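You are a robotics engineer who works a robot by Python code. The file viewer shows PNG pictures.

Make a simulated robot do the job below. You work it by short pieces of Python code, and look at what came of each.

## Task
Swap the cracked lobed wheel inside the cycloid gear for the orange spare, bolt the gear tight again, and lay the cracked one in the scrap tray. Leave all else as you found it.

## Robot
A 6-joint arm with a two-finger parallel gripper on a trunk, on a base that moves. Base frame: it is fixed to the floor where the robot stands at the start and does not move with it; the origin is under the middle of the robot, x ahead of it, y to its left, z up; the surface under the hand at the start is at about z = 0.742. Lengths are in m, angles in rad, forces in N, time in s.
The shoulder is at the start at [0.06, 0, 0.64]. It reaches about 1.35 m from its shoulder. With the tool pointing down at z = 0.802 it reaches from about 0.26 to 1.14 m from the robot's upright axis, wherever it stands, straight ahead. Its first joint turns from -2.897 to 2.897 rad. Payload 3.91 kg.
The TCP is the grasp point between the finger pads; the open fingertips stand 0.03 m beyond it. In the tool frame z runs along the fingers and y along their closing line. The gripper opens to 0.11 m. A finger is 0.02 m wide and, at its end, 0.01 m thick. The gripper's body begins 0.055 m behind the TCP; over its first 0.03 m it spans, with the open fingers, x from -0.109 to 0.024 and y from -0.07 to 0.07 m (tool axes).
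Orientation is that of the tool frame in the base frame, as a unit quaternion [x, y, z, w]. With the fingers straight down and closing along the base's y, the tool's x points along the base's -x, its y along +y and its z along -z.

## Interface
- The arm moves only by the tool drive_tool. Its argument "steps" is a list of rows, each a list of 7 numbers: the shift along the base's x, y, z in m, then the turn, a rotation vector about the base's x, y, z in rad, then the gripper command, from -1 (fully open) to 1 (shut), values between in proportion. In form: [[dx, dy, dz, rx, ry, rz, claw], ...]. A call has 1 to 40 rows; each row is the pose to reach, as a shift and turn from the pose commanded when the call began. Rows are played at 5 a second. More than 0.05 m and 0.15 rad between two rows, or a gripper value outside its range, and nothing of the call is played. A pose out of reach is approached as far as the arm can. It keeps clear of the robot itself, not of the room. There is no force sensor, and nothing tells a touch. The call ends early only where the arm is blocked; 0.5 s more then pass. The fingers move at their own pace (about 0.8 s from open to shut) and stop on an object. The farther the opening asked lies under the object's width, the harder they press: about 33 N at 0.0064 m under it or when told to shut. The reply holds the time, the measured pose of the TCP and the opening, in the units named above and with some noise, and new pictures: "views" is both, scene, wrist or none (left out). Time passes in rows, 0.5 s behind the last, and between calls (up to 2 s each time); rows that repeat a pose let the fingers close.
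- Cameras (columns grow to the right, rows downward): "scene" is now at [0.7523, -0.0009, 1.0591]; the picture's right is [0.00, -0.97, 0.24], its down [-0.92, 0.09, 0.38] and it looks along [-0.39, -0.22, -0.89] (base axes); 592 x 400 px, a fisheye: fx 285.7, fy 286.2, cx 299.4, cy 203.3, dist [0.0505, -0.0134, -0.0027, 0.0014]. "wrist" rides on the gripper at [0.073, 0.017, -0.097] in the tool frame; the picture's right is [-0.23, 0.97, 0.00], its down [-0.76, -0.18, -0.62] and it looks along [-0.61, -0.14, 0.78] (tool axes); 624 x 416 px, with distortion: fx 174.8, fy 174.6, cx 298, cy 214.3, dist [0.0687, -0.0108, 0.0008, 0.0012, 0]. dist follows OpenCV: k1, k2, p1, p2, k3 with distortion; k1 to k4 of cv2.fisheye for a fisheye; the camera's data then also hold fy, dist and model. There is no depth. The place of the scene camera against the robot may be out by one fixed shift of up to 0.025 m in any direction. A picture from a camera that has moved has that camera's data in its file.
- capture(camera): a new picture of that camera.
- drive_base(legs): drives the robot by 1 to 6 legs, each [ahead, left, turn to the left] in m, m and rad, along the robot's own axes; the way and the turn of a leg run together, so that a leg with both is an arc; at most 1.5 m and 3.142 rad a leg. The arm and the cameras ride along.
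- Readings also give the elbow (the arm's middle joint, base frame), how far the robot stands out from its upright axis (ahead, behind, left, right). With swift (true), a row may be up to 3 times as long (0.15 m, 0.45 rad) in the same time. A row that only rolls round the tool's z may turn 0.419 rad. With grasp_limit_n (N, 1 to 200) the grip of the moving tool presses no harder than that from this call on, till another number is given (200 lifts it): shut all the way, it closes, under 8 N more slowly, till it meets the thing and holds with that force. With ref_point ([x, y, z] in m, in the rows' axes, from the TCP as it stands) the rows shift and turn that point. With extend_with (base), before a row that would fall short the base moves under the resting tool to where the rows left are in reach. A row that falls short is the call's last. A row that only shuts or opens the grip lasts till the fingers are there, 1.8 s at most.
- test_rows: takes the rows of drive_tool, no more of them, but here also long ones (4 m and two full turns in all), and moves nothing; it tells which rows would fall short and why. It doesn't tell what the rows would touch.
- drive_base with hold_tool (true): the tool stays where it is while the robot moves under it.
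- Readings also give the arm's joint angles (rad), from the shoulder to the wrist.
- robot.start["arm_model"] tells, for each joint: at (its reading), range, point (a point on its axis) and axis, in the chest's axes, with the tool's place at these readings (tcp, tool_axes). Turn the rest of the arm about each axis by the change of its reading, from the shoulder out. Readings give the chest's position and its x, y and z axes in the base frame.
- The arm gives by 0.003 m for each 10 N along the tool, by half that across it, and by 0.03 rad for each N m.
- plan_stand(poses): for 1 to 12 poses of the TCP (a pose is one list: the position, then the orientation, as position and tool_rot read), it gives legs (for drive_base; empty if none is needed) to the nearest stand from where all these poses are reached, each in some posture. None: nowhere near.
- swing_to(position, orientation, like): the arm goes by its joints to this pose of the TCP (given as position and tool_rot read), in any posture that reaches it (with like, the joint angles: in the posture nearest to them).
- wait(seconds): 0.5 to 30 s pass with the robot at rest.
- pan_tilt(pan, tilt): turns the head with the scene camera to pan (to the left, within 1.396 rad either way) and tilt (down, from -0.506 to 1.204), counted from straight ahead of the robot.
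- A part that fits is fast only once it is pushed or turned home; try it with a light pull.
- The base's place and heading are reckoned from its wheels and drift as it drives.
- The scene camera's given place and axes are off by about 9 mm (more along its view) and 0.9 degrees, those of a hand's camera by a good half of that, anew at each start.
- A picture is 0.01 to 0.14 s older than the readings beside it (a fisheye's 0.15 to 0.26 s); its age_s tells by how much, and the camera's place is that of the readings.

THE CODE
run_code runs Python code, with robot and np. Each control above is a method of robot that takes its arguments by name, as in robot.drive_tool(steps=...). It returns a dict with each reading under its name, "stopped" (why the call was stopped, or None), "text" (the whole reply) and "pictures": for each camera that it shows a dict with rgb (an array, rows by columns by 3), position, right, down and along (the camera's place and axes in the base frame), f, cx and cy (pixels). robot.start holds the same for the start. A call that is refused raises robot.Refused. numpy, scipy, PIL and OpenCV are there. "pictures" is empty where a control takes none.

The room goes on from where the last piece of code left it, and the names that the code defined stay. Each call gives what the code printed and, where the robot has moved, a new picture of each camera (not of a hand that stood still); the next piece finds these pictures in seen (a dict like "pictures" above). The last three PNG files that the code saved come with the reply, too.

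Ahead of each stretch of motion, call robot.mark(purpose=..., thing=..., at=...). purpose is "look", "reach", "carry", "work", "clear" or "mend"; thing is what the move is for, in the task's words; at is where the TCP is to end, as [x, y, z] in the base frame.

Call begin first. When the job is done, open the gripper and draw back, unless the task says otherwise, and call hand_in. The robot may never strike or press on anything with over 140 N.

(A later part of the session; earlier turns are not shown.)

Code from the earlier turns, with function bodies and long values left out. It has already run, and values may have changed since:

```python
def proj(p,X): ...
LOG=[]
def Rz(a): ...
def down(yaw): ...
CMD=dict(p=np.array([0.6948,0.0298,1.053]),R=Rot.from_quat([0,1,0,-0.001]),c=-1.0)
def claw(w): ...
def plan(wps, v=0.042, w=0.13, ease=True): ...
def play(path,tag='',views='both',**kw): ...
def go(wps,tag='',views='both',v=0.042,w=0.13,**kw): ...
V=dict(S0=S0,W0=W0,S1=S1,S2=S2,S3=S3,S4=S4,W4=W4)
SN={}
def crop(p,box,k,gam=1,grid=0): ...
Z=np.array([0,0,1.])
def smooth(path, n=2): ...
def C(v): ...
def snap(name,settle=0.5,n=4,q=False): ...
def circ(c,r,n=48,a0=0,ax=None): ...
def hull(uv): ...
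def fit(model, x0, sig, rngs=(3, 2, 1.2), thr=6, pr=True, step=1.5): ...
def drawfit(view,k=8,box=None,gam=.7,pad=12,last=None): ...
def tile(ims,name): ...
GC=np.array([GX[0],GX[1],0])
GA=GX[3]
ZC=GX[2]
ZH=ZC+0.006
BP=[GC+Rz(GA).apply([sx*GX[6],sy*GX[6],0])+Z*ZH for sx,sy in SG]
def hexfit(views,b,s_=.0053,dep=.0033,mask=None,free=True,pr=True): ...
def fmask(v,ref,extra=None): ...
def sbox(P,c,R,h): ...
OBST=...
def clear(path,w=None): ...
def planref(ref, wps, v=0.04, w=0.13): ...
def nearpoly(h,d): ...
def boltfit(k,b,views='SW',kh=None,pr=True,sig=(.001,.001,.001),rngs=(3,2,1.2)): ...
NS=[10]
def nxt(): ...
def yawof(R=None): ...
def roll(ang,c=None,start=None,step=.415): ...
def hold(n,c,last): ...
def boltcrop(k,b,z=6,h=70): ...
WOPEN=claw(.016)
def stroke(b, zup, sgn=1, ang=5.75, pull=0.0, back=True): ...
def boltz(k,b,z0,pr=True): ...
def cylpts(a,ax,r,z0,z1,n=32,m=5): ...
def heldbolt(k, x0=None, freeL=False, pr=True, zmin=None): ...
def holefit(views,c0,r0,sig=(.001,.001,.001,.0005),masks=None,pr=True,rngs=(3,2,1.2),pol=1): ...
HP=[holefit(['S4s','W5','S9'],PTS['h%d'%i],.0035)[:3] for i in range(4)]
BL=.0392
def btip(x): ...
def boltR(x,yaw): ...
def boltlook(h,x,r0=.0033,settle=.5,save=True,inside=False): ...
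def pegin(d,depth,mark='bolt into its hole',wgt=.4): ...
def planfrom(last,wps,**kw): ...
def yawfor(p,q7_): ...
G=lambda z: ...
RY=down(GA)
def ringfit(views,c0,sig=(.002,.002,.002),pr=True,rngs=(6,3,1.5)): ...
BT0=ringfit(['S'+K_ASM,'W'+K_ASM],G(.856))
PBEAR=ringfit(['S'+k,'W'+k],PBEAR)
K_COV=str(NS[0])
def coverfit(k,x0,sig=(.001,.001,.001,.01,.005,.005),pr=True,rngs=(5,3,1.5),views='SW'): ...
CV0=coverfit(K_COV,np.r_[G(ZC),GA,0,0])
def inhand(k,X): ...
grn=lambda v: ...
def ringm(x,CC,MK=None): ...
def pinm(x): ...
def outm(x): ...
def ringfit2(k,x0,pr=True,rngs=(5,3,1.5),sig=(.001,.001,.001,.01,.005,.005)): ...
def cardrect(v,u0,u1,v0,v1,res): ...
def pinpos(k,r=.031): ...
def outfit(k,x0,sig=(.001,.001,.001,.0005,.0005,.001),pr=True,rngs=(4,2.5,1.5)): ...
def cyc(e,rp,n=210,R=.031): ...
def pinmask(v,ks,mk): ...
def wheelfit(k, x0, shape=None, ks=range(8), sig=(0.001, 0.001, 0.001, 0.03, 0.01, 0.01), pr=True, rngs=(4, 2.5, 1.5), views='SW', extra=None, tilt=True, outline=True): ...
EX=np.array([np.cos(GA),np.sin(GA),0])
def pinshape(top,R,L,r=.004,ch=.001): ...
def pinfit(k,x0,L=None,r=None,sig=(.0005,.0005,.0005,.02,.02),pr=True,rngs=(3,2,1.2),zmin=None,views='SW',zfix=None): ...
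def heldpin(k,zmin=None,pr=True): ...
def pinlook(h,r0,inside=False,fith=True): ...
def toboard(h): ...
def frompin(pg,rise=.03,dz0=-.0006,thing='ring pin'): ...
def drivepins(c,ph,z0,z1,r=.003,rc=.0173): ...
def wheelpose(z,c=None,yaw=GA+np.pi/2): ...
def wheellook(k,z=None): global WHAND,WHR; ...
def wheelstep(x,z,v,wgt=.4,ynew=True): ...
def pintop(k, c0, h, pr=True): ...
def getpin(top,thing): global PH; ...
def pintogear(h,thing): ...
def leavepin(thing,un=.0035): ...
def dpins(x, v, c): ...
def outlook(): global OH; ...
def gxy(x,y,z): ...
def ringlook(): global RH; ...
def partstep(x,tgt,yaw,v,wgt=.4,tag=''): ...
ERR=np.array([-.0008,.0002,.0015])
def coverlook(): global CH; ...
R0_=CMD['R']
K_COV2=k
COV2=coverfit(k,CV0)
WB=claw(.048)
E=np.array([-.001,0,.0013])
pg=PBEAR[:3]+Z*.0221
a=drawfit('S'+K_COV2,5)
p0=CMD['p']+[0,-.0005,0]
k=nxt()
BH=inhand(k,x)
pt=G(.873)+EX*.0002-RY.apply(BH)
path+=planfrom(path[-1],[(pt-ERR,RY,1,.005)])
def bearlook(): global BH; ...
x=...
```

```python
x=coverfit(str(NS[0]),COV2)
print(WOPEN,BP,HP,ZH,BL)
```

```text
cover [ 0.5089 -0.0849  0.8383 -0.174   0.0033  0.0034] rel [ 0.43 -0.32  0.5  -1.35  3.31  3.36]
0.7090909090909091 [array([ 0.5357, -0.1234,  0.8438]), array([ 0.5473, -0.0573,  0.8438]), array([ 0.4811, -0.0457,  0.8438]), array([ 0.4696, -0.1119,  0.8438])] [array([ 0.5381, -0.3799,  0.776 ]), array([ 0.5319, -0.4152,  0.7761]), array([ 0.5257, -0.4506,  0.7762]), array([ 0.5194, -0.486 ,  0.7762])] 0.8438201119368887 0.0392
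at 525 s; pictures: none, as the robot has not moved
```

```python
p0=CMD['p']+Z*.0038+[-.0008,.0005,0];R0_=CMD['R']
robot.mark(purpose='clear',thing='bearing of the gear',at=list(p0+Z*.025))
play([(p0,R0_,1),(p0,R0_,1),(p0,R0_,claw(.04)),(p0,R0_,claw(.046)),(p0+Z*.006,R0_,claw(.046)),(p0+Z*.026,RY,claw(.046))],'release bearing',views=None)
OBST['hub']=(G(.83),Rz(GA),np.array([.023,.023,.028]))
k=nxt();snap(k,.5);K_ASM2=k
COV3=coverfit(k,COV2);BT3=ringfit(['S'+k,'W'+k],BT0);print(BT3-BT0)
R80=down(np.radians(80));ER=np.array([-.0014,.0007,.001])
def rackpath(j,y0):
    pg=np.r_[HP[j][:2],.8177]-ER;cur=CMD['p'];y1=np.radians(80);ym=y0+(y1-y0)*.55
    pa=smooth(plan([(np.r_[cur[0]+.003,cur[1]-.045,max(cur[2],.9)+.004],down(y0+(y1-y0)*.25),WOPEN,.03,.147),(np.r_[pg[0]-.02,pg[1]+.10,.90],down(y0+(y1-y0)*.8),WOPEN,.042,.147),(pg+[-.006,.015,.045],R80,WOPEN,.042,.147),(pg+Z*.016,R80,WOPEN,.025)]),1)
    pa+=planfrom(pa[-1],[(pg+Z*.005,R80,WOPEN,.011),(pg,R80,WOPEN,.005)]);clear(pa);print(len(pa));return pa
pa=rackpath(0,yawof())
```

```text
165 release bearing t 527.2 pos [0.5078, -0.0844, 0.9033] rot [0.086, 0.996, 0.001, -0.002] w 0.0455 stopped None
   err [-0.0012 -0.0002  0.0003] [0.0023 0.0038 0.0004] q [0.187, -0.216, 0.0, 2.089, 0.002, 1.269, -0.016]
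136 t 527.7 true [ 0.5086 -0.0845  0.9038] err mm [-0.37 -0.28  0.82] mrad [ 2.8  2.8 -0.6] w 0.0455 [0.187, -0.216, 0.0, 2.089, 0.002, 1.271, -0.016]
  cover [ 0.5088 -0.0846  0.8382 -0.1764  0.0029  0.0014] rel [ 0.34 -0.06  0.41 -3.75  2.92  1.38]
  bearing top [ 0.5087 -0.0844  0.8564  0.0165  0.0142] sd [0.04 0.01 0.06 0.02 0.02] [241, 208, 72, 62]
[ 0.0001  0.0001 -0.    ]
{('fingers', 'hub'): 16, ('fingers', 'block'): 11}
16
at 528 s; pictures: scene, wrist
```

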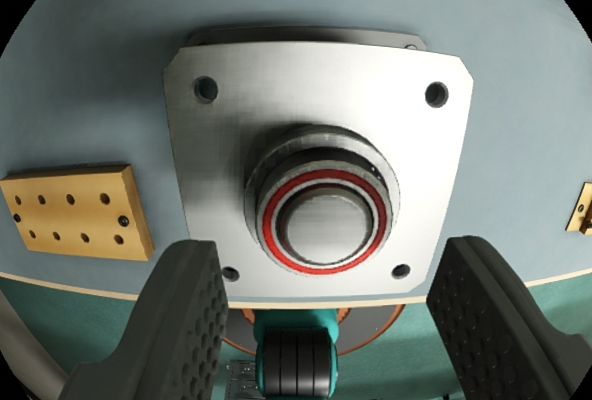

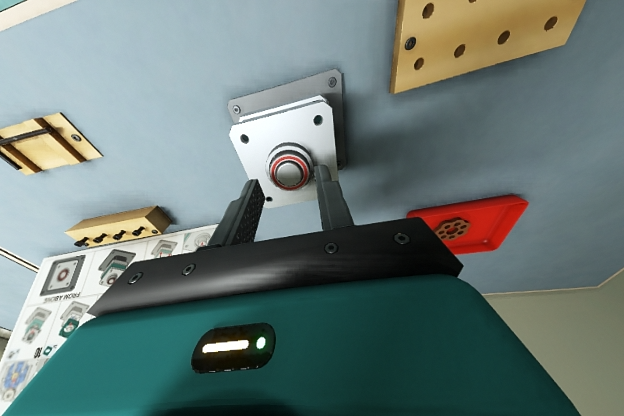

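```python
robot.mark(purpose='reach',thing='bolt 1 in the rack',at=list(pa[-1][0]))
play(pa,'to rack',views=None)
k=nxt();snap(k,.5)
bb=boltfit(k,np.r_[HP[0][:2],.7927],sig=(.0006,.0006,.001));print(bb,inhand(k,bb-Z*.006))
tile([drawfit('S'+k,8,pad=30),drawfit('W'+k,20,pad=14)],'a.png')
```

```text
166 to rack t 531.9 pos [0.5382, -0.3803, 0.8184] rot [-0.643, 0.766, 0.003, 0.001] w 0.0161 stopped None
   err [-0.0013  0.0003  0.0017] [0.0059 0.0023 0.0004] q [0.674, 0.087, 0.0, 1.941, 0.003, 1.115, -2.07]
137 t 532.4 true [ 0.5386 -0.3792  0.8185] err mm [-0.93  1.39  1.81] mrad [ 5.6  3.5 -1. ] w 0.0161 [0.672, 0.087, 0.0, 1.941, 0.003, 1.115, -2.07]
bolt shift [-0.35  0.4  -0.59] sd [0.02 0.09 0.06] [111, 20]
[ 0.5378 -0.3795  0.7921] [0.0006 0.0006 0.0324]
at 532 s; pictures: scene, wrist, a.png
```

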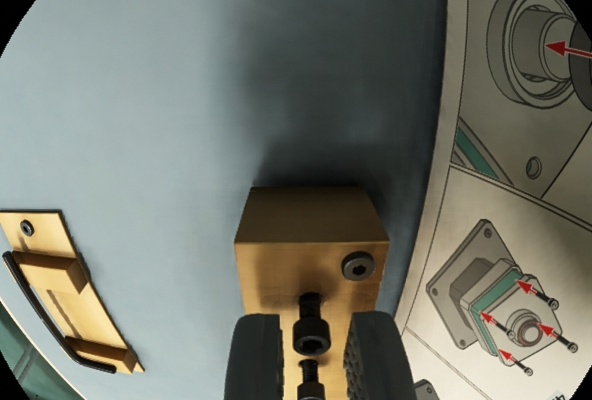

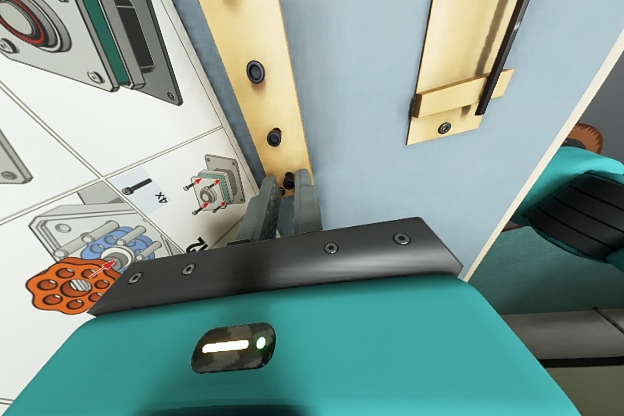

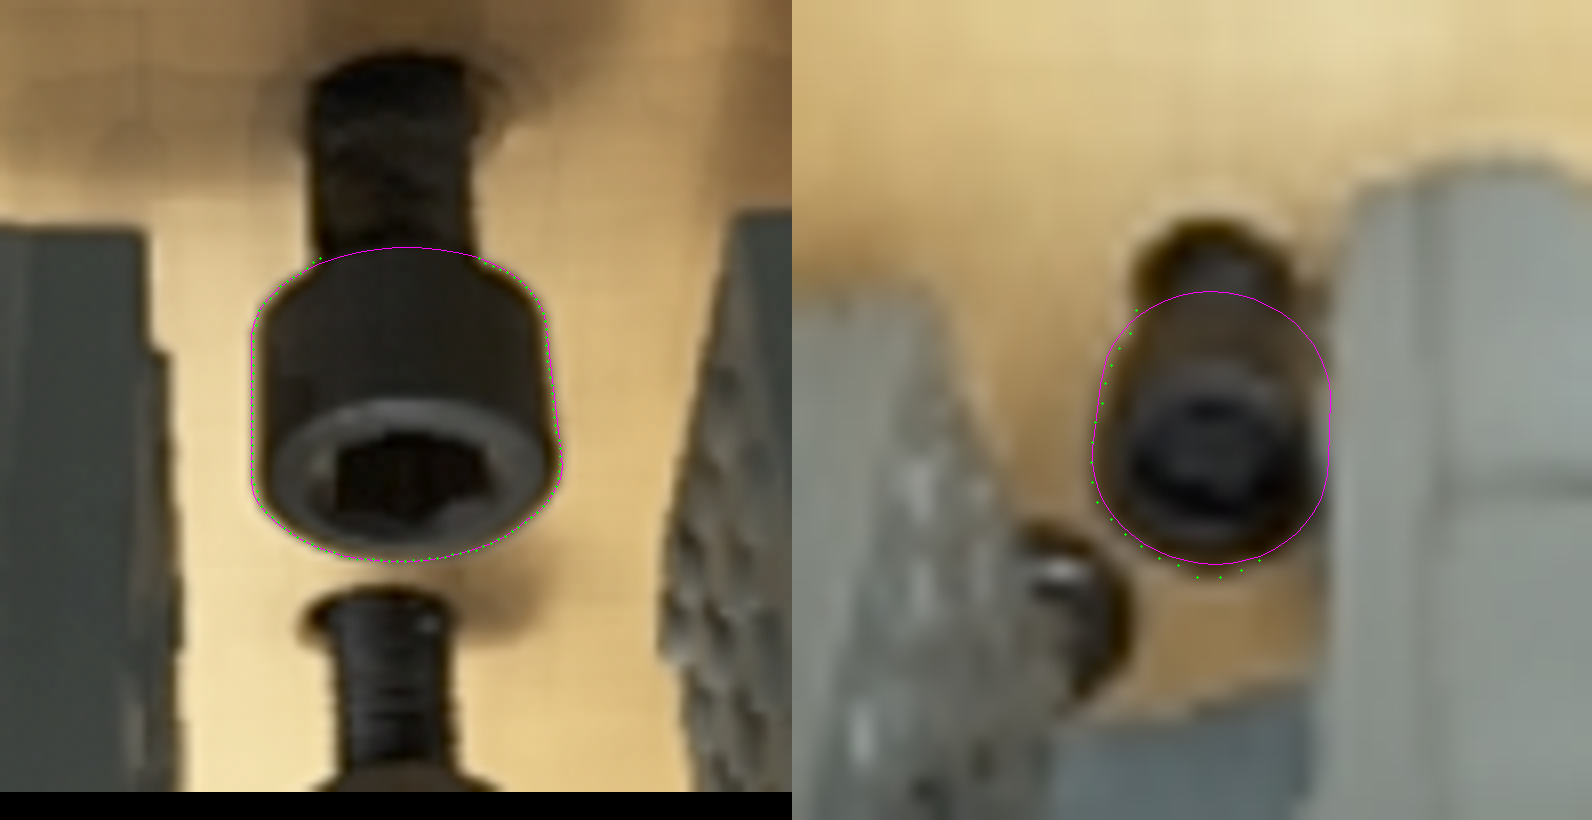

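```python
def gripbolt(bb):
    k=str(NS[0]);e=SN[k]['p']-CMD['p'];want=bb-Z*.006+Z*.0305;p0=CMD['p']+(want-SN[k]['p'])+.4*(e-ER)
    play([(p0,R80,WOPEN),(p0,R80,claw(.0135)),(p0,R80,claw(.011)),(p0,R80,1)],'grip bolt',views=None)
    k=nxt();snap(k,.5);a=inhand(k,bb-Z*.006);return np.r_[np.clip(a[0],-.0015,.0015),-.0001,a[2],0,0,BL]
def coverhole(i,cv=None):
    cv=COV3 if cv is None else cv;q=Rz(-GA).apply(BP[i]-GC);return np.r_[(cv[:3]+Rz(cv[3]).apply([np.sign(q[0])*.0336,np.sign(q[1])*.0336,0]))[:2],ZC]
def togear(i,x):
    h=coverhole(i);y1=yawfor(h,-2.86);y0=np.radians(80);t=btip(x);cur=CMD['p']+CMD['R'].apply(t);p0=CMD['p'].copy()
    robot.mark(purpose='carry',thing='bolt %d to its hole in the gear'%(i+1),at=list(h+Z*.035))
    pa=plan([(p0+Z*.01,None,1,.01),(p0+Z*.036,None,1,.013)]);sv=dict(CMD);CMD['p'],CMD['R'],CMD['c']=pa[-1]
    wp=[(cur+[-.008,.025,.075],down(y0+.05),None,.035),(np.r_[.5*(cur[:2]+h[:2])+[-.01,.03],.873],down(y0+(y1-y0)*.55),None,.04,.147),(h-ERR+[0,-.012,.034],boltR(x,y1),None,.04,.147),(h-ERR+Z*.016,boltR(x,y1),None,.02),(h-ERR+Z*.003,boltR(x,y1),None,.007)]
    pa+=smooth(planref(t,wp),1);CMD.update(sv);clear(pa,.009)
    tips=np.array([p+R.apply(t) for p,R,c in pa]);print('tip to hub',(np.maximum(np.hypot(*(tips-GC)[:,:2].T)-.023,tips[:,2]-.858)).min().round(3),'to gear',sbox(tips[:-2],*OBST['gear']).min().round(3),len(pa))
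    return pa,h
x=gripbolt(bb);print(x)
ERR=np.array([-.001,.0001,.0013])
pa,h=togear(0,x)
```

```text
167 grip bolt t 533.8 pos [0.5372, -0.3782, 0.8155] rot [-0.643, 0.766, 0.002, 0.0] w 0.0084 stopped None
   err [-0.0017  0.0024  0.0004] [0.0031 0.0026 0.0004] q [0.672, 0.087, 0.0, 1.946, 0.002, 1.107, -2.068]
138 t 534.3 true [ 0.5384 -0.3787  0.816 ] err mm [-0.5   1.88  0.85] mrad [ 1.8  1.8 -1.2] w 0.0084 [0.672, 0.087, 0.0, 1.946, 0.002, 1.107, -2.068]
[ 0.0009 -0.0001  0.0299  0.      0.      0.0392]
{('fingers', 'hub'): 21, ('fingers', 'block'): 19}
tip to hub 0.025 to gear 0.015 18
at 534 s; pictures: scene, wrist
```

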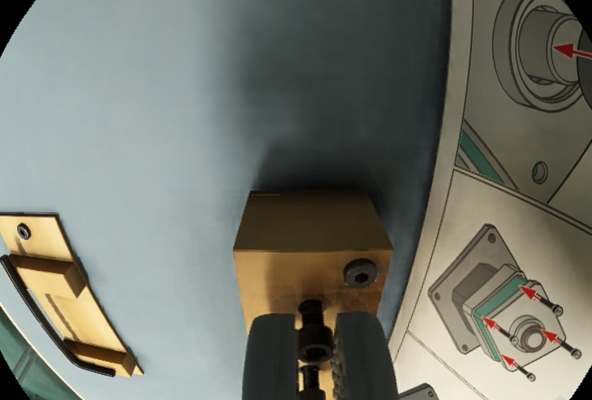

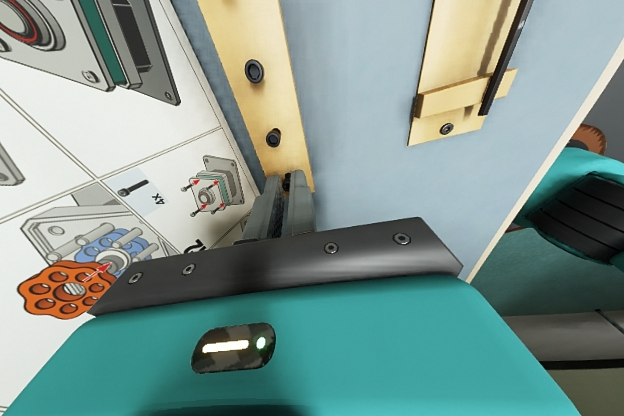

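```python
play(pa,'bolt to gear',views=None)
d,x,hh=boltlook(h,x,settle=.6);k=str(NS[0]);print(h,hh)
```

```text
168 bolt to gear t 538.6 pos [0.5346, -0.122, 0.9125] rot [0.964, -0.266, -0.002, 0.001] w 0.0084 stopped None
   err [-0.0015  0.0013  0.0039] [-0.0009  0.0044 -0.0028] q [0.253, -0.161, 0.0, 2.026, 0.0, 1.276, -2.857]
139 t 539.2 true [ 0.5336 -0.1219  0.9107] err mm [-2.53  1.4   2.14] mrad [-0.4  3.1 -2.6] w 0.0084 [0.253, -0.161, 0.0, 2.026, 0.0, 1.276, -2.855]
  bolt in hand [  1.25   0.13  30.31 -72.34  -6.66  39.2 ] axis [-0.0616  0.0423 -0.9972] tip [ 0.5321 -0.1211  0.8413] [155, 15, 16, 2]
  hole [ 0.5355 -0.1235  0.8378  0.0035] shift [-0.44  0.1  -0.01] sd [0.16 0.09 0.19 0.08] [4, 16]
  tip-hole mm [-3.42  2.47  3.5 ]
[ 0.5359 -0.1236  0.8378] [ 0.5355 -0.1235  0.8378]
at 539 s; pictures: scene, wrist, k139.png
```

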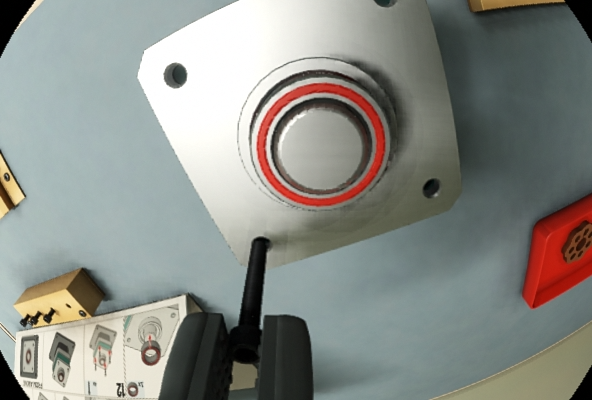

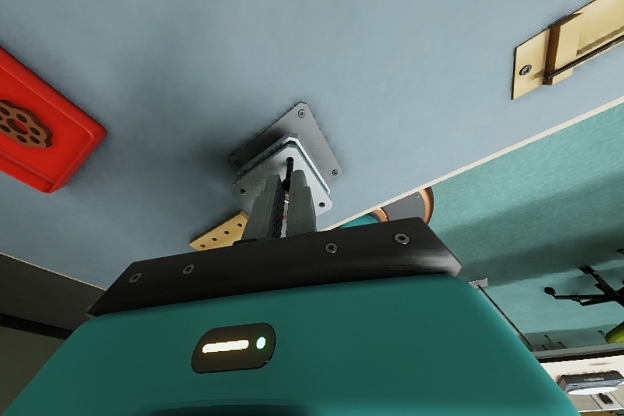

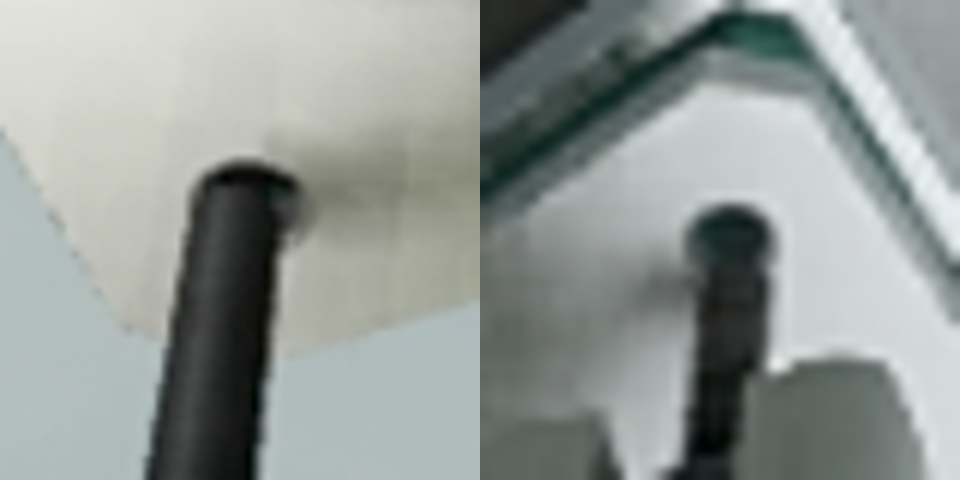

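```python
k=str(NS[0]);x2,tip,ax=heldbolt(k,x)
tile([drawfit('S'+k,6,(205,220,305,380)),drawfit('W'+k,16,(265,145,315,205))],'a.png')
for kk in('138',):
    y,t_,a_=heldbolt(kk,np.r_[.0009,-.0001,.0299,0,0,BL],zmin=.776)
```

```text
bolt in hand [  1.63   0.23  30.51 -79.99  -8.94  39.2 ] axis [-0.067   0.0481 -0.9966] tip [ 0.5322 -0.1211  0.8411] [155, 14, 15, 0]
  bolt in hand [   0.76    0.06   29.03 -577.88   15.7    39.2 ] axis [ 0.0725  0.4965 -0.865 ] tip [ 0.541 -0.36   0.753] [7, 24, 0, 1]
at 539 s; pictures: a.png
```

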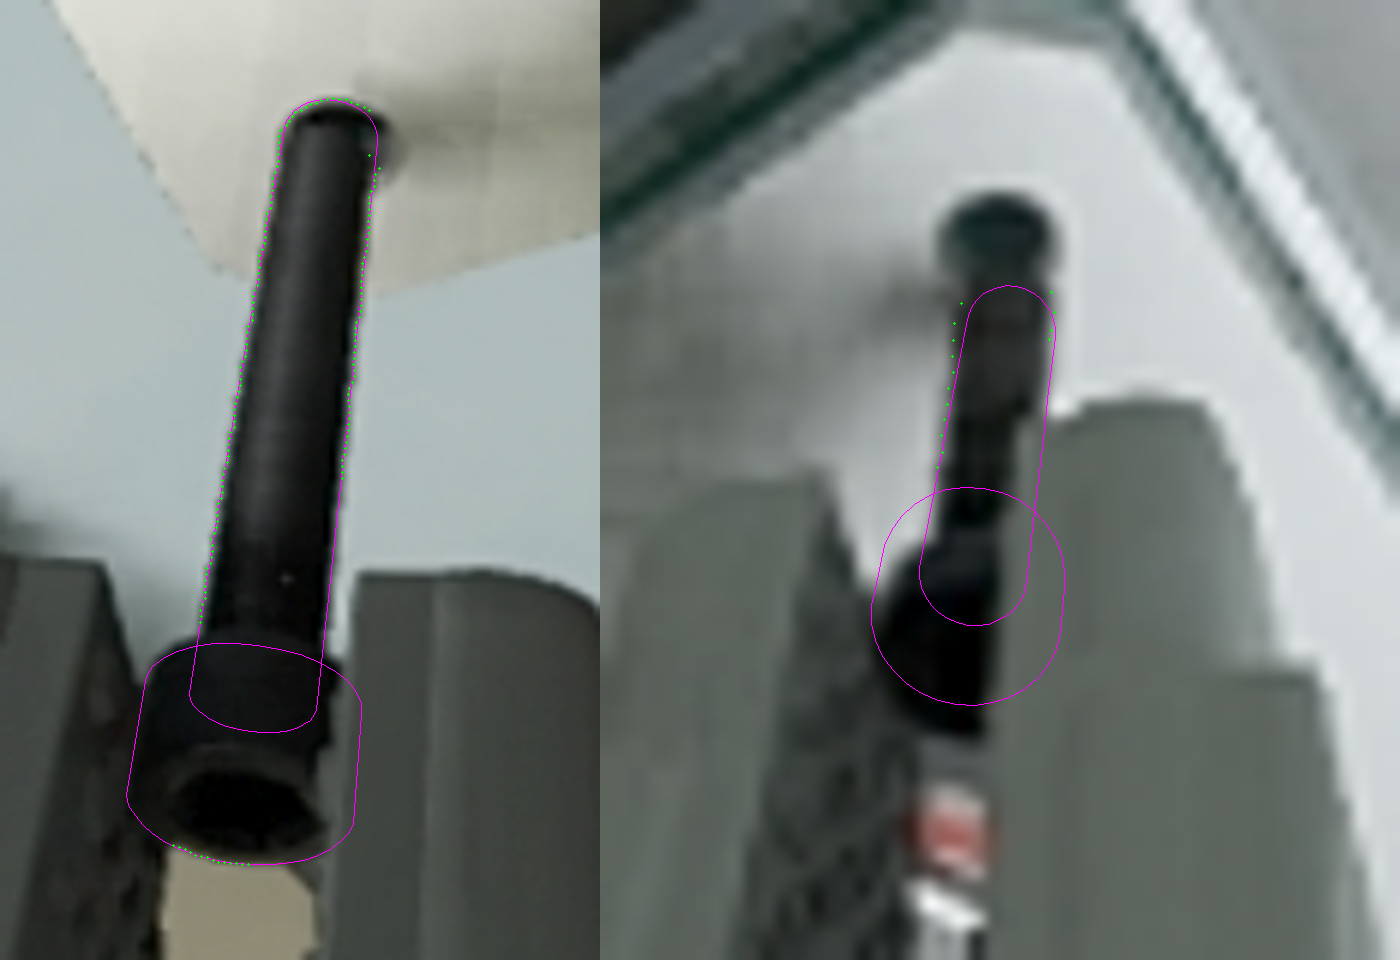

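```python
def heldbolt2(k,x0,h=None,pr=True,zmin=None,rngs=(3,2,1.2)):
    p,R=SN[k]['p'],SN[k]['R'];CC={v+k:C(v+k) for v in 'SW'};x0=np.array(x0[:5],float)
    def geo(x):
        ax=np.array([x[3],x[4],1.]);return p+R.apply(x[:3]),R.apply(ax/np.linalg.norm(ax))
    a0,ax0=geo(x0);MK={}
    for v,c in CC.items():
        g=3 if v[0]=='S' else 1.5
        hh=nearpoly(hull(proj(c,cylpts(a0,ax0,.005,-.006,0))),g);ss=nearpoly(hull(proj(c,cylpts(a0,ax0,.003,0,BL))),g)
        oh=nearpoly(hull(proj(c,circ(h,.0042))),1.) if h is not None else (lambda P:np.ones(len(P),bool))
        lo=nearpoly(hull(proj(c,cylpts(a0,ax0,.004,a0[2]-zmin-.001,BL+.005))),1) if zmin is not None else (lambda P:np.ones(len(P),bool))
        MK[v]=(fmask(v,a0+ax0*.02,lambda P,hh=hh,oh=oh,lo=lo:hh(P)&oh(P)&lo(P)),fmask(v,a0-ax0*.003,ss),(lambda P,n=nearpoly(hull(proj(c,circ(h-Z*.0008,.0029))),0):~n(P)) if h is not None else None)
    def m(x):
        a,ax=geo(x);M=[]
        for v,c in CC.items():
            sh=hull(proj(c,np.r_[cylpts(a,ax,.00285,0,BL-.0005),cylpts(a,ax,.0024,BL-.0001,BL,m=1)]))
            M.append(dict(view=v,uv=sh,pol=1,mask=MK[v][0],thr=4))
            if h is not None and zmin is None and v[0]=='S': M.append(dict(view=v,uv=sh,pol=-1,mask=MK[v][2],thr=3))
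            M.append(dict(view=v,uv=hull(proj(c,np.r_[cylpts(a,ax,.00485,-.0055,0,m=2),cylpts(a,ax,.0044,-.006,-.006,m=1)])),pol=1,mask=MK[v][1],thr=4))
        return M
    x=fit(m,x0,[.0007,.0002,.0005,.02,.008],rngs=rngs,pr=False,step=1.);a,ax=geo(x)
    if pr: print('  bolt in hand',(x*1e3).round(2),'sd',(fit.sd*1e3).round(2),'tip',a+ax*BL,[len(q) for q in fit.last[1]])
    return np.r_[x,BL],a+ax*BL,ax
x2,tip,ax=heldbolt2(k,[.0007,-.0001,.030,-.01,0],h);print((tip-h)*1e3)
tile([drawfit('S'+k,6,(205,220,305,380),gam=.5),drawfit('W'+k,16,(265,145,315,205),gam=.5),crop(V['S'+k],(240,228,280,268),14,.45)],'a.png')
```

```text
bolt in hand [ 0.21 -0.1  29.78 -0.65  8.37] sd [0.17 0.05 0.1  3.21 1.46] tip [ 0.5334 -0.1223  0.8417] [119, 10, 15, 15, 1]
[-2.5296  1.3607  3.9277]
at 539 s; pictures: a.png
```

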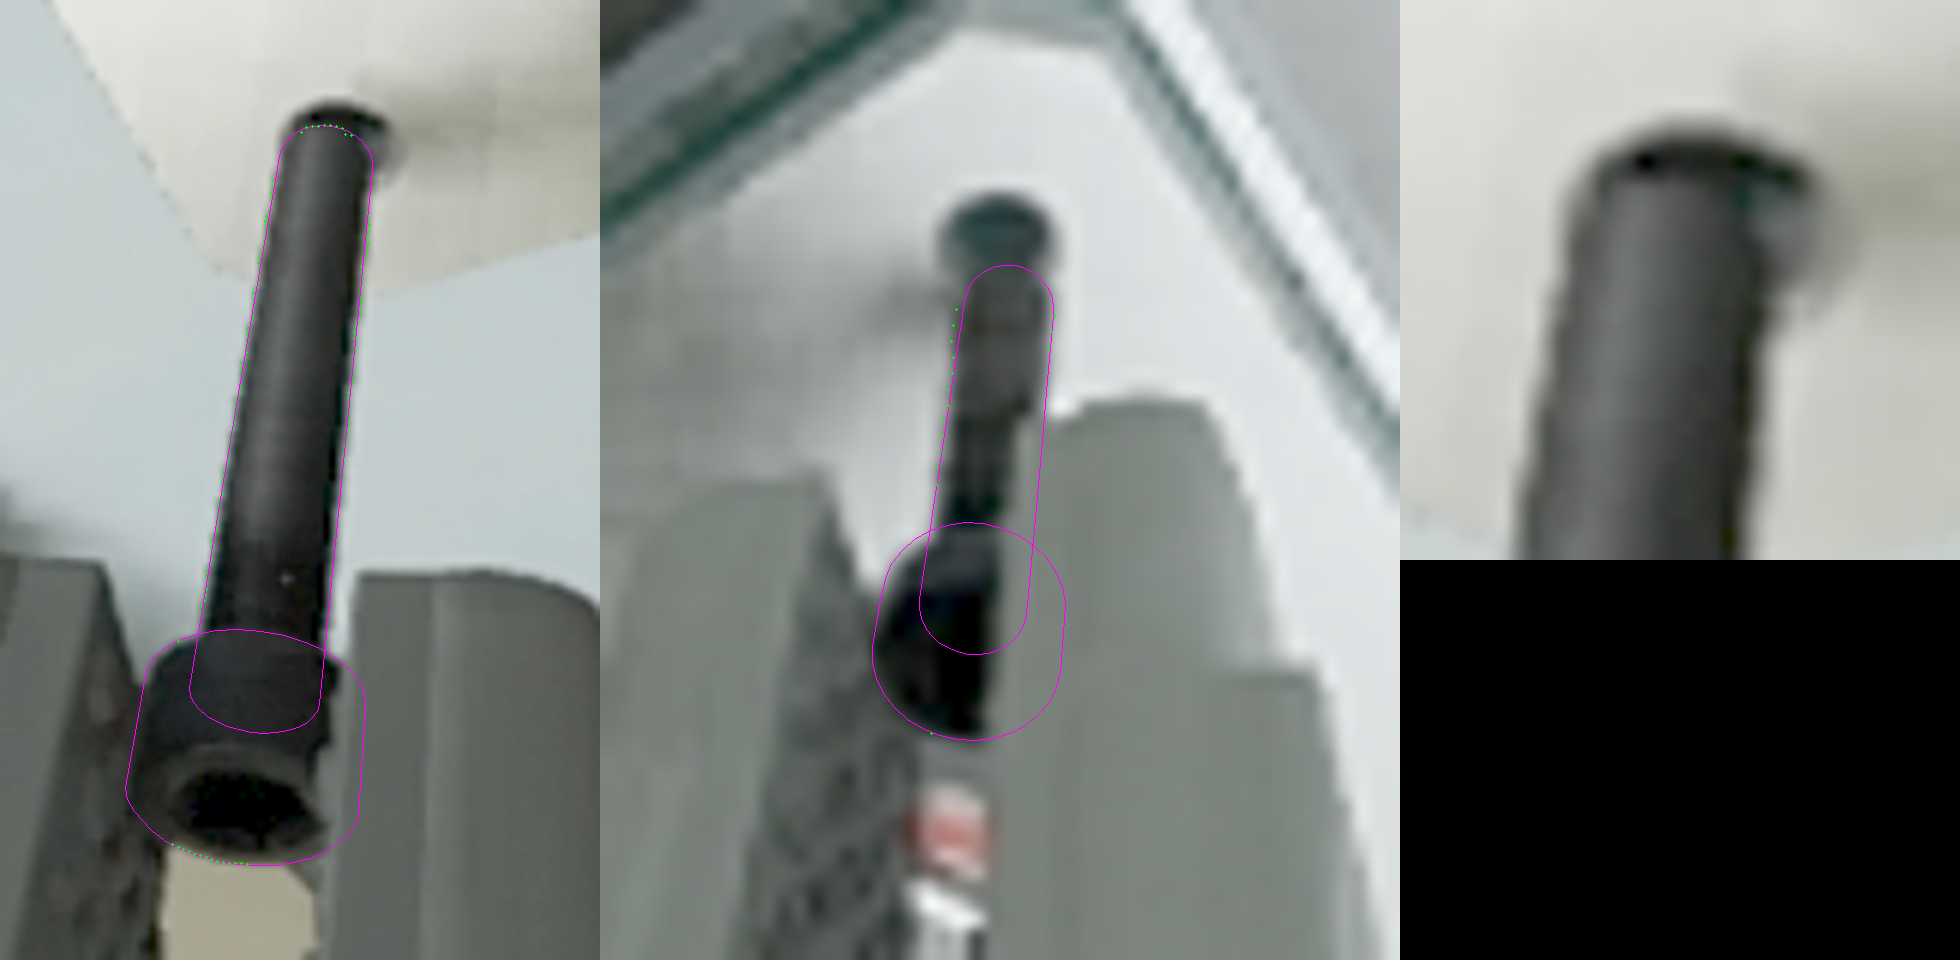

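```python
def blook(h,x,inside=False,settle=.5):
    k=nxt();snap(k,settle);x,tip,ax=heldbolt2(k,x,h,zmin=h[2] if inside else None);print('  tip-hole mm',((tip-h)*1e3).round(2))
    u=proj(C('S'+k),h)[0].astype(int);w=proj(C('W'+k),h)[0].astype(int)
    tile([drawfit('S'+k,5,(u[0]-50,u[1]-30,u[0]+50,u[1]+140),gam=.55),drawfit('W'+k,14,(w[0]-25,w[1]-15,w[0]+25,w[1]+45),gam=.55)],'k%s.png'%k)
    return tip-h,x
h=np.r_[.5*(coverhole(0)+BP[0])[:2],ZC];x=x2;ERR=np.array([-.0014,.0005,.0015])
pegin(tip-h,.003,mark='bolt 1 into its hole',wgt=.4)
d,x3=blook(h,x,inside=True)
```

```text
169 enter t 540.5 pos [0.5358, -0.1248, 0.9035] rot [0.964, -0.266, -0.002, 0.0] w 0.0084 stopped None
   err [-0.0023 -0.0006  0.0016] [ 0.0011  0.0039 -0.0028] q [0.255, -0.154, 0.0, 2.033, 0.0, 1.264, -2.859]
140 t 541.0 true [ 0.5363 -0.1233  0.9035] err mm [-1.8   0.9   1.61] mrad [-0.4  3.1 -2.7] w 0.0084 [0.253, -0.154, 0.0, 2.033, 0.0, 1.262, -2.857]
  bolt in hand [ 0.21 -0.1  29.79 -4.21  7.71] sd [ 0.25  0.07  0.14 11.21  2.76] tip [ 0.536  -0.1236  0.8345] [102, 15, 7, 0]
  tip-hole mm [ 0.17 -0.04 -3.28]
at 541 s; pictures: scene, wrist, k140.png
```

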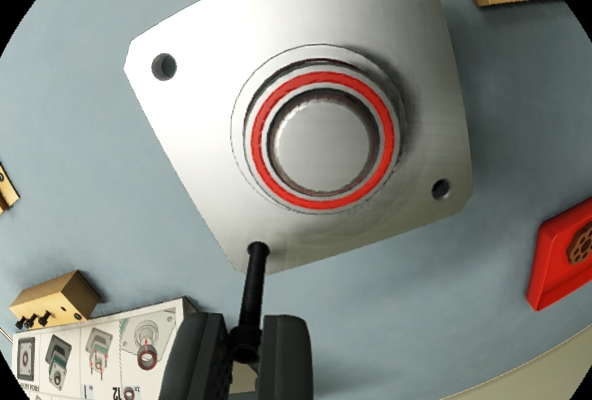

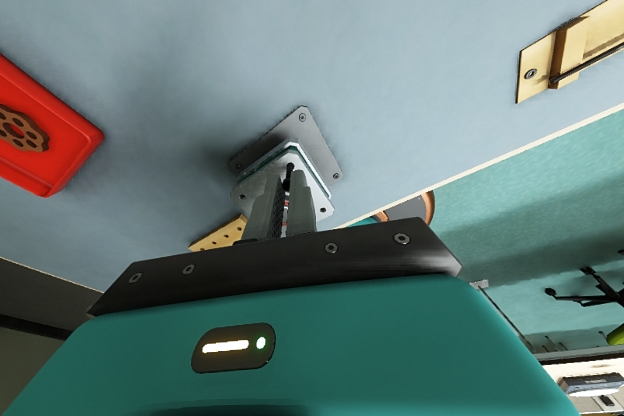

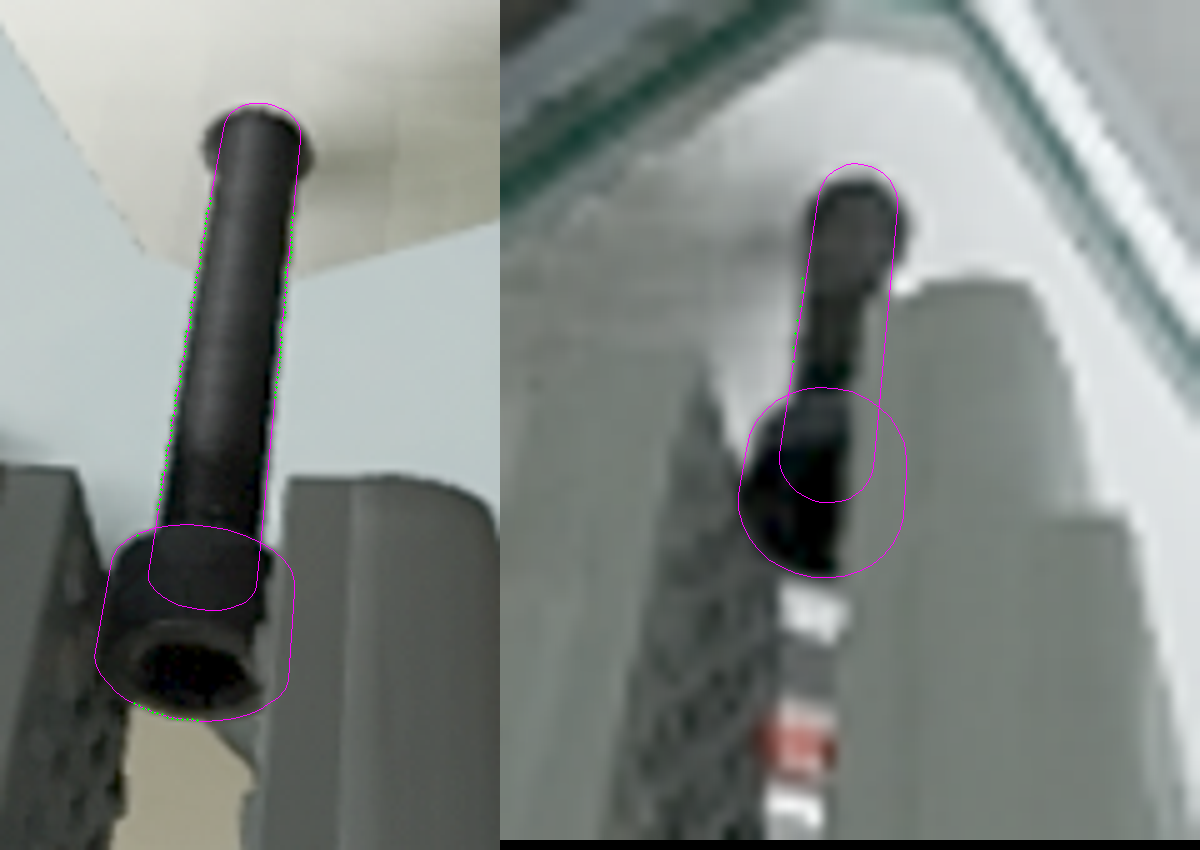

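```python
def boltdown(i,x):
    k=str(NS[0]);e=SN[k]['p']-CMD['p'];E=.5*(e+ERR);R=CMD['R'];pz=np.r_[BP[i][:2],ZC+.004]-SN[k]['R'].apply(x[:3])-E
    robot.mark(purpose='carry',thing='bolt %d down to its thread'%(i+1),at=list(pz+E))
    go([(pz+Z*.022,None,None,.0035),(pz+Z*.005,None,None,.006),(pz-Z*.0015,None,None,.0022)],'bolt down',views=None)
    k=nxt();snap(k,.5);z=boltz(k,BP[i],.004);print('  from tcp %.2f'%((SN[k]['p'][2]-x[2]-ZC)*1e3));return z
z=boltdown(0,x);boltcrop(str(NS[0]),BP[0]+Z*z,5).save('a.png')
```

```text
170 bolt down t 543.1 pos [0.5358, -0.1241, 0.8717] rot [0.964, -0.266, -0.001, 0.0] w 0.0083 stopped None
   err [-0.0014 -0.      0.0032] [ 0.0005  0.0019 -0.0028] q [0.255, -0.14, 0.0, 2.08, 0.002, 1.201, -2.859]
141 t 543.6 true [ 0.5356 -0.1233  0.872 ] err mm [-1.6   0.75  3.5 ] mrad [-0.1  2.4 -2.6] w 0.0083 [0.255, -0.14, 0.0, 2.08, 0.0, 1.201, -2.859]
  bolt up by 3.80 mm score 0.73 10
  from tcp 4.45
at 544 s; pictures: scene, wrist, a.png
```

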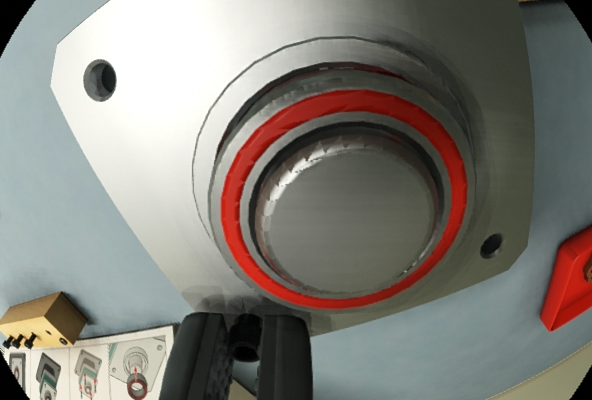

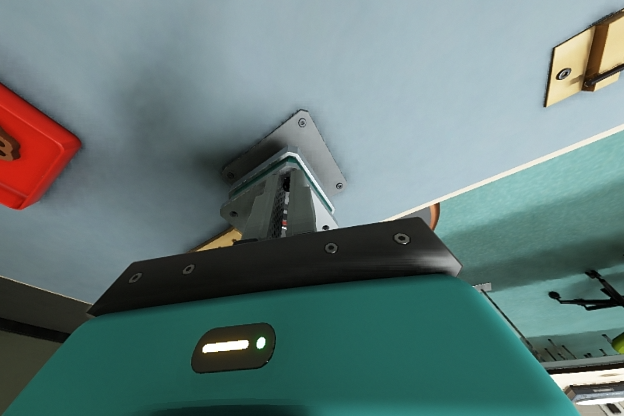

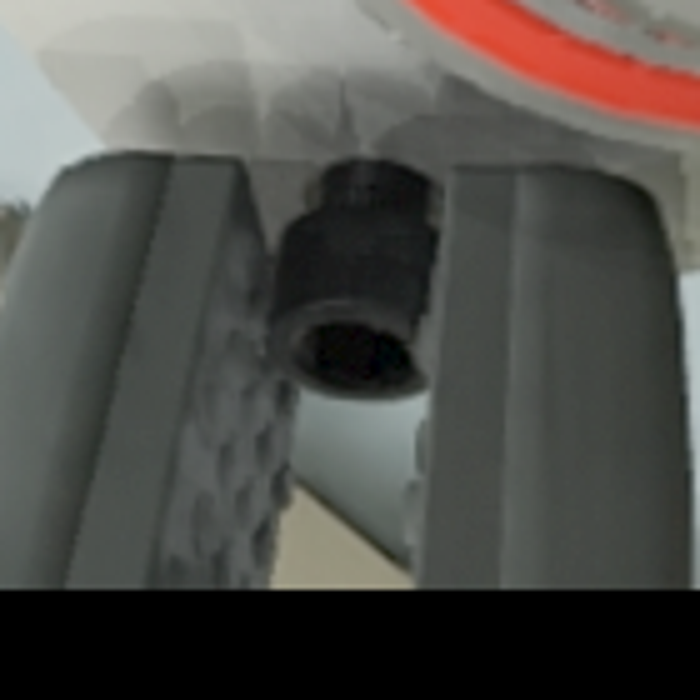

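```python
robot.mark(purpose='work',thing='screw in bolt 1',at=list(CMD['p']))
play(roll(-5.72),'first stroke',views=None)
k=nxt();snap(k,.5);z1=boltz(k,BP[0],.003);print('  from tcp %.2f'%((SN[k]['p'][2]-x[2]-ZC)*1e3));a=boltcrop(k,BP[0]+Z*z1,5)
ERR=np.array([-.0014,.0005,.0013])
if z1<.0037:
    stroke(BP[0],z1-.0003,sgn=-1,ang=5.72,pull=-.001)
    k=nxt();snap(k,.5);z2=boltz(k,BP[0],z1-.0009);tile([a,boltcrop(k,BP[0]+Z*z2,5)],'a.png')
```

```text
171 first stroke t 547.1 pos [0.5365, -0.1233, 0.8716] rot [1.0, 0.014, 0.0, 0.001] w 0.0083 stopped None
   err [-0.0007  0.0008  0.0031] [-0.002  -0.      0.0005] q [0.253, -0.141, 0.0, 2.084, -0.003, 1.196, 2.864]
142 t 547.6 true [ 0.5354 -0.1233  0.8711] err mm [-1.78  0.79  2.59] mrad [-4.4 -2.3 -3.4] w 0.0083 [0.253, -0.141, 0.0, 2.084, -0.003, 1.194, 2.866]
  bolt up by 2.90 mm score 0.48 5
  from tcp 3.53
172 stroke t 555.7 pos [0.5347, -0.1233, 0.8725] rot [1.0, 0.012, -0.004, 0.001] w 0.0085 stopped None
   err [-0.0024  0.0006  0.0034] [-0.0021  0.008  -0.0035] q [0.253, -0.138, 0.0, 2.08, -0.003, 1.204, 2.866]
143 t 556.2 true [ 0.5349 -0.1234  0.871 ] err mm [-2.2   0.56  1.87] mrad [-2.9  9.8 -4.9] w 0.0085 [0.253, -0.138, 0.0, 2.08, -0.005, 1.206, 2.868]
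  bolt up by 2.00 mm score 0.64 4
at 556 s; pictures: scene, wrist, a.png
```

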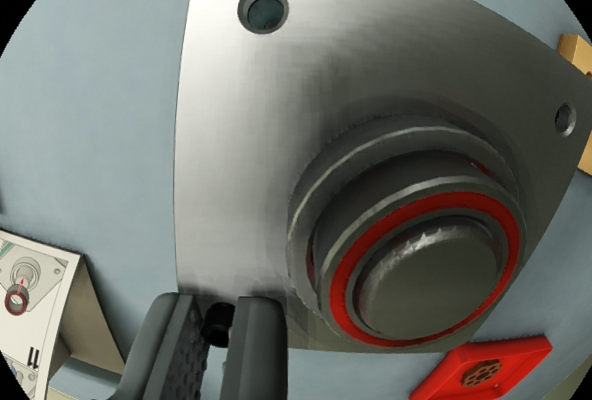

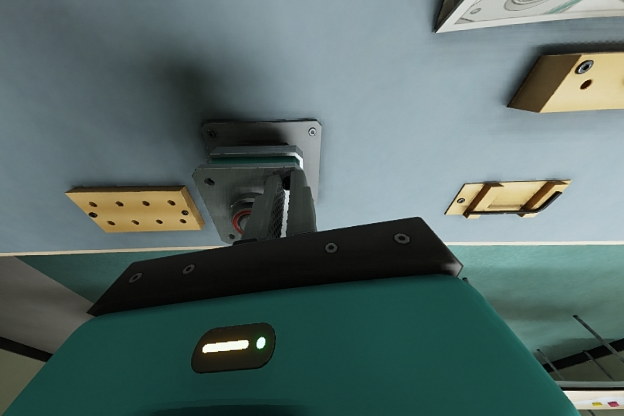

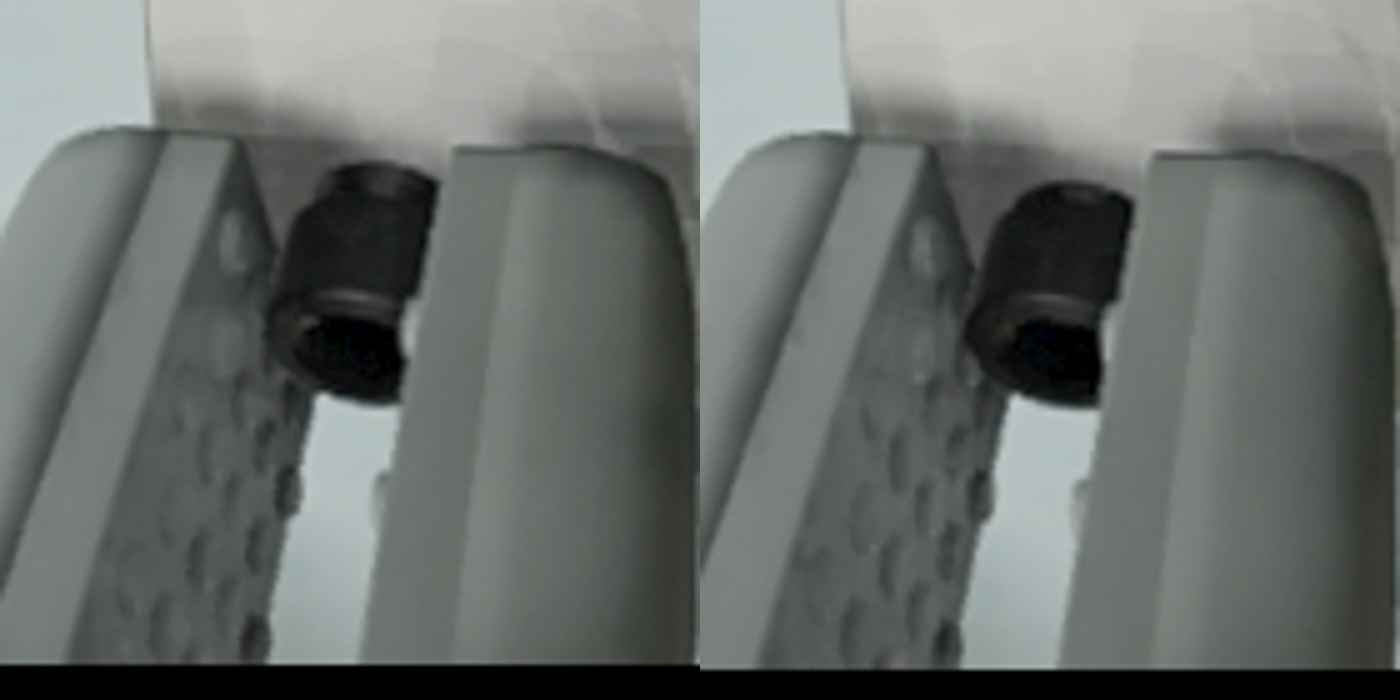

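```python
ERR=np.array([-.0018,.0006,.0014])
stroke(BP[0],z2-.0003,sgn=-1,ang=5.72,pull=-.0006)
stroke(BP[0],z2-.0011,sgn=-1,ang=5.72,pull=-.0004)
k=nxt();snap(k,.5);z4=boltz(k,BP[0],z2-.0018);boltcrop(k,BP[0]+Z*z4,5).save('a.png')
```

```text
173 stroke t 564.1 pos [0.5364, -0.1231, 0.8693] rot [1.0, 0.013, -0.002, -0.001] w 0.0086 stopped None
   err [-0.0011  0.0009  0.0008] [ 0.0019  0.004  -0.0015] q [0.253, -0.138, 0.0, 2.082, 0.002, 1.199, 2.861]
174 stroke t 572.4 pos [0.5353, -0.1227, 0.8695] rot [1.0, 0.014, 0.0, 0.0] w 0.0084 stopped None
   err [-0.0022  0.0013  0.0016] [0.     0.     0.0005] q [0.253, -0.14, 0.0, 2.086, 0.0, 1.194, 2.859]
144 t 572.9 true [ 0.5357 -0.1233  0.8693] err mm [-1.84  0.69  1.39] mrad [-1.3  0.5  1.9] w 0.0084 [0.253, -0.14, 0.0, 2.086, 0.0, 1.194, 2.859]
  bolt up by 0.15 mm score 0.62 5
at 573 s; pictures: scene, wrist, a.png
```

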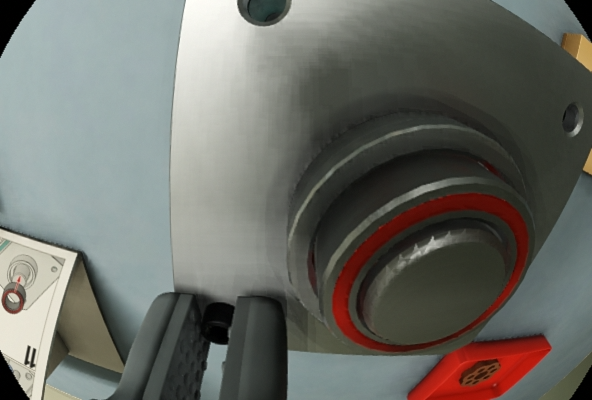

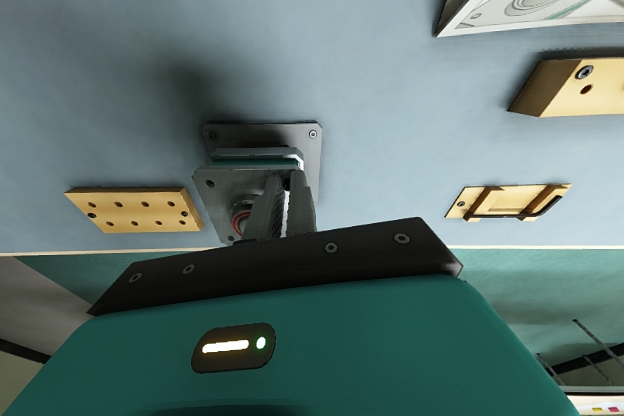

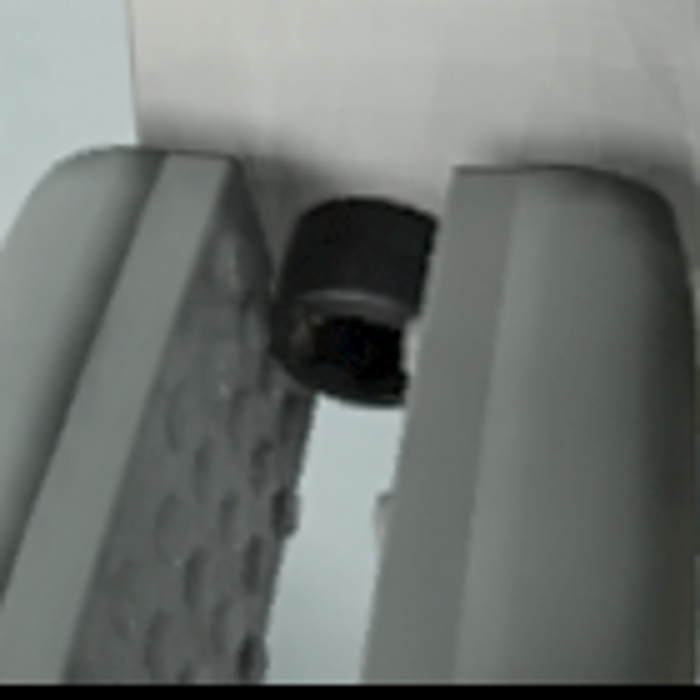

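```python
def lastin(b,ang=3.5,back=5.72):
    p=np.r_[b[:2],ZC+.0312]-ERR
    pa=[(CMD['p'],CMD['R'],WOPEN),(p,CMD['R'],WOPEN)];pa+=roll(back,start=pa[-1]);pa+=hold(2,1.,pa[-1]);pa+=roll(-ang,start=pa[-1])
    play(pa,'last stroke',views=None)
    k=nxt();snap(k,.5);z=boltz(k,b,0);return z
z5=lastin(BP[0]);k=str(NS[0]);boltcrop(k,BP[0],5).save('a.png')
hx=hexfit(['S'+k],BP[0])
```

```text
175 last stroke t 579.6 pos [0.5363, -0.1245, 0.8693] rot [0.431, 0.902, -0.001, 0.0] w 0.0085 stopped None
   err [-0.0012 -0.0005  0.0017] [-0.0018  0.0009  0.0026] q [0.253, -0.14, 0.0, 2.086, -0.003, 1.194, 0.637]
145 t 580.1 true [ 0.5366 -0.1243  0.869 ] err mm [-0.95 -0.25  1.38] mrad [-1.1  0.4  0.7] w 0.0085 [0.253, -0.14, 0.0, 2.086, -0.002, 1.194, 0.641]
  bolt up by 0.40 mm score 0.66 15
corner angle 20.0 s,dep,dx,dy [ 5.1546  3.0062  0.0111 -0.0795] res 0.204 contrast 1.40
at 580 s; pictures: scene, wrist, a.png
```

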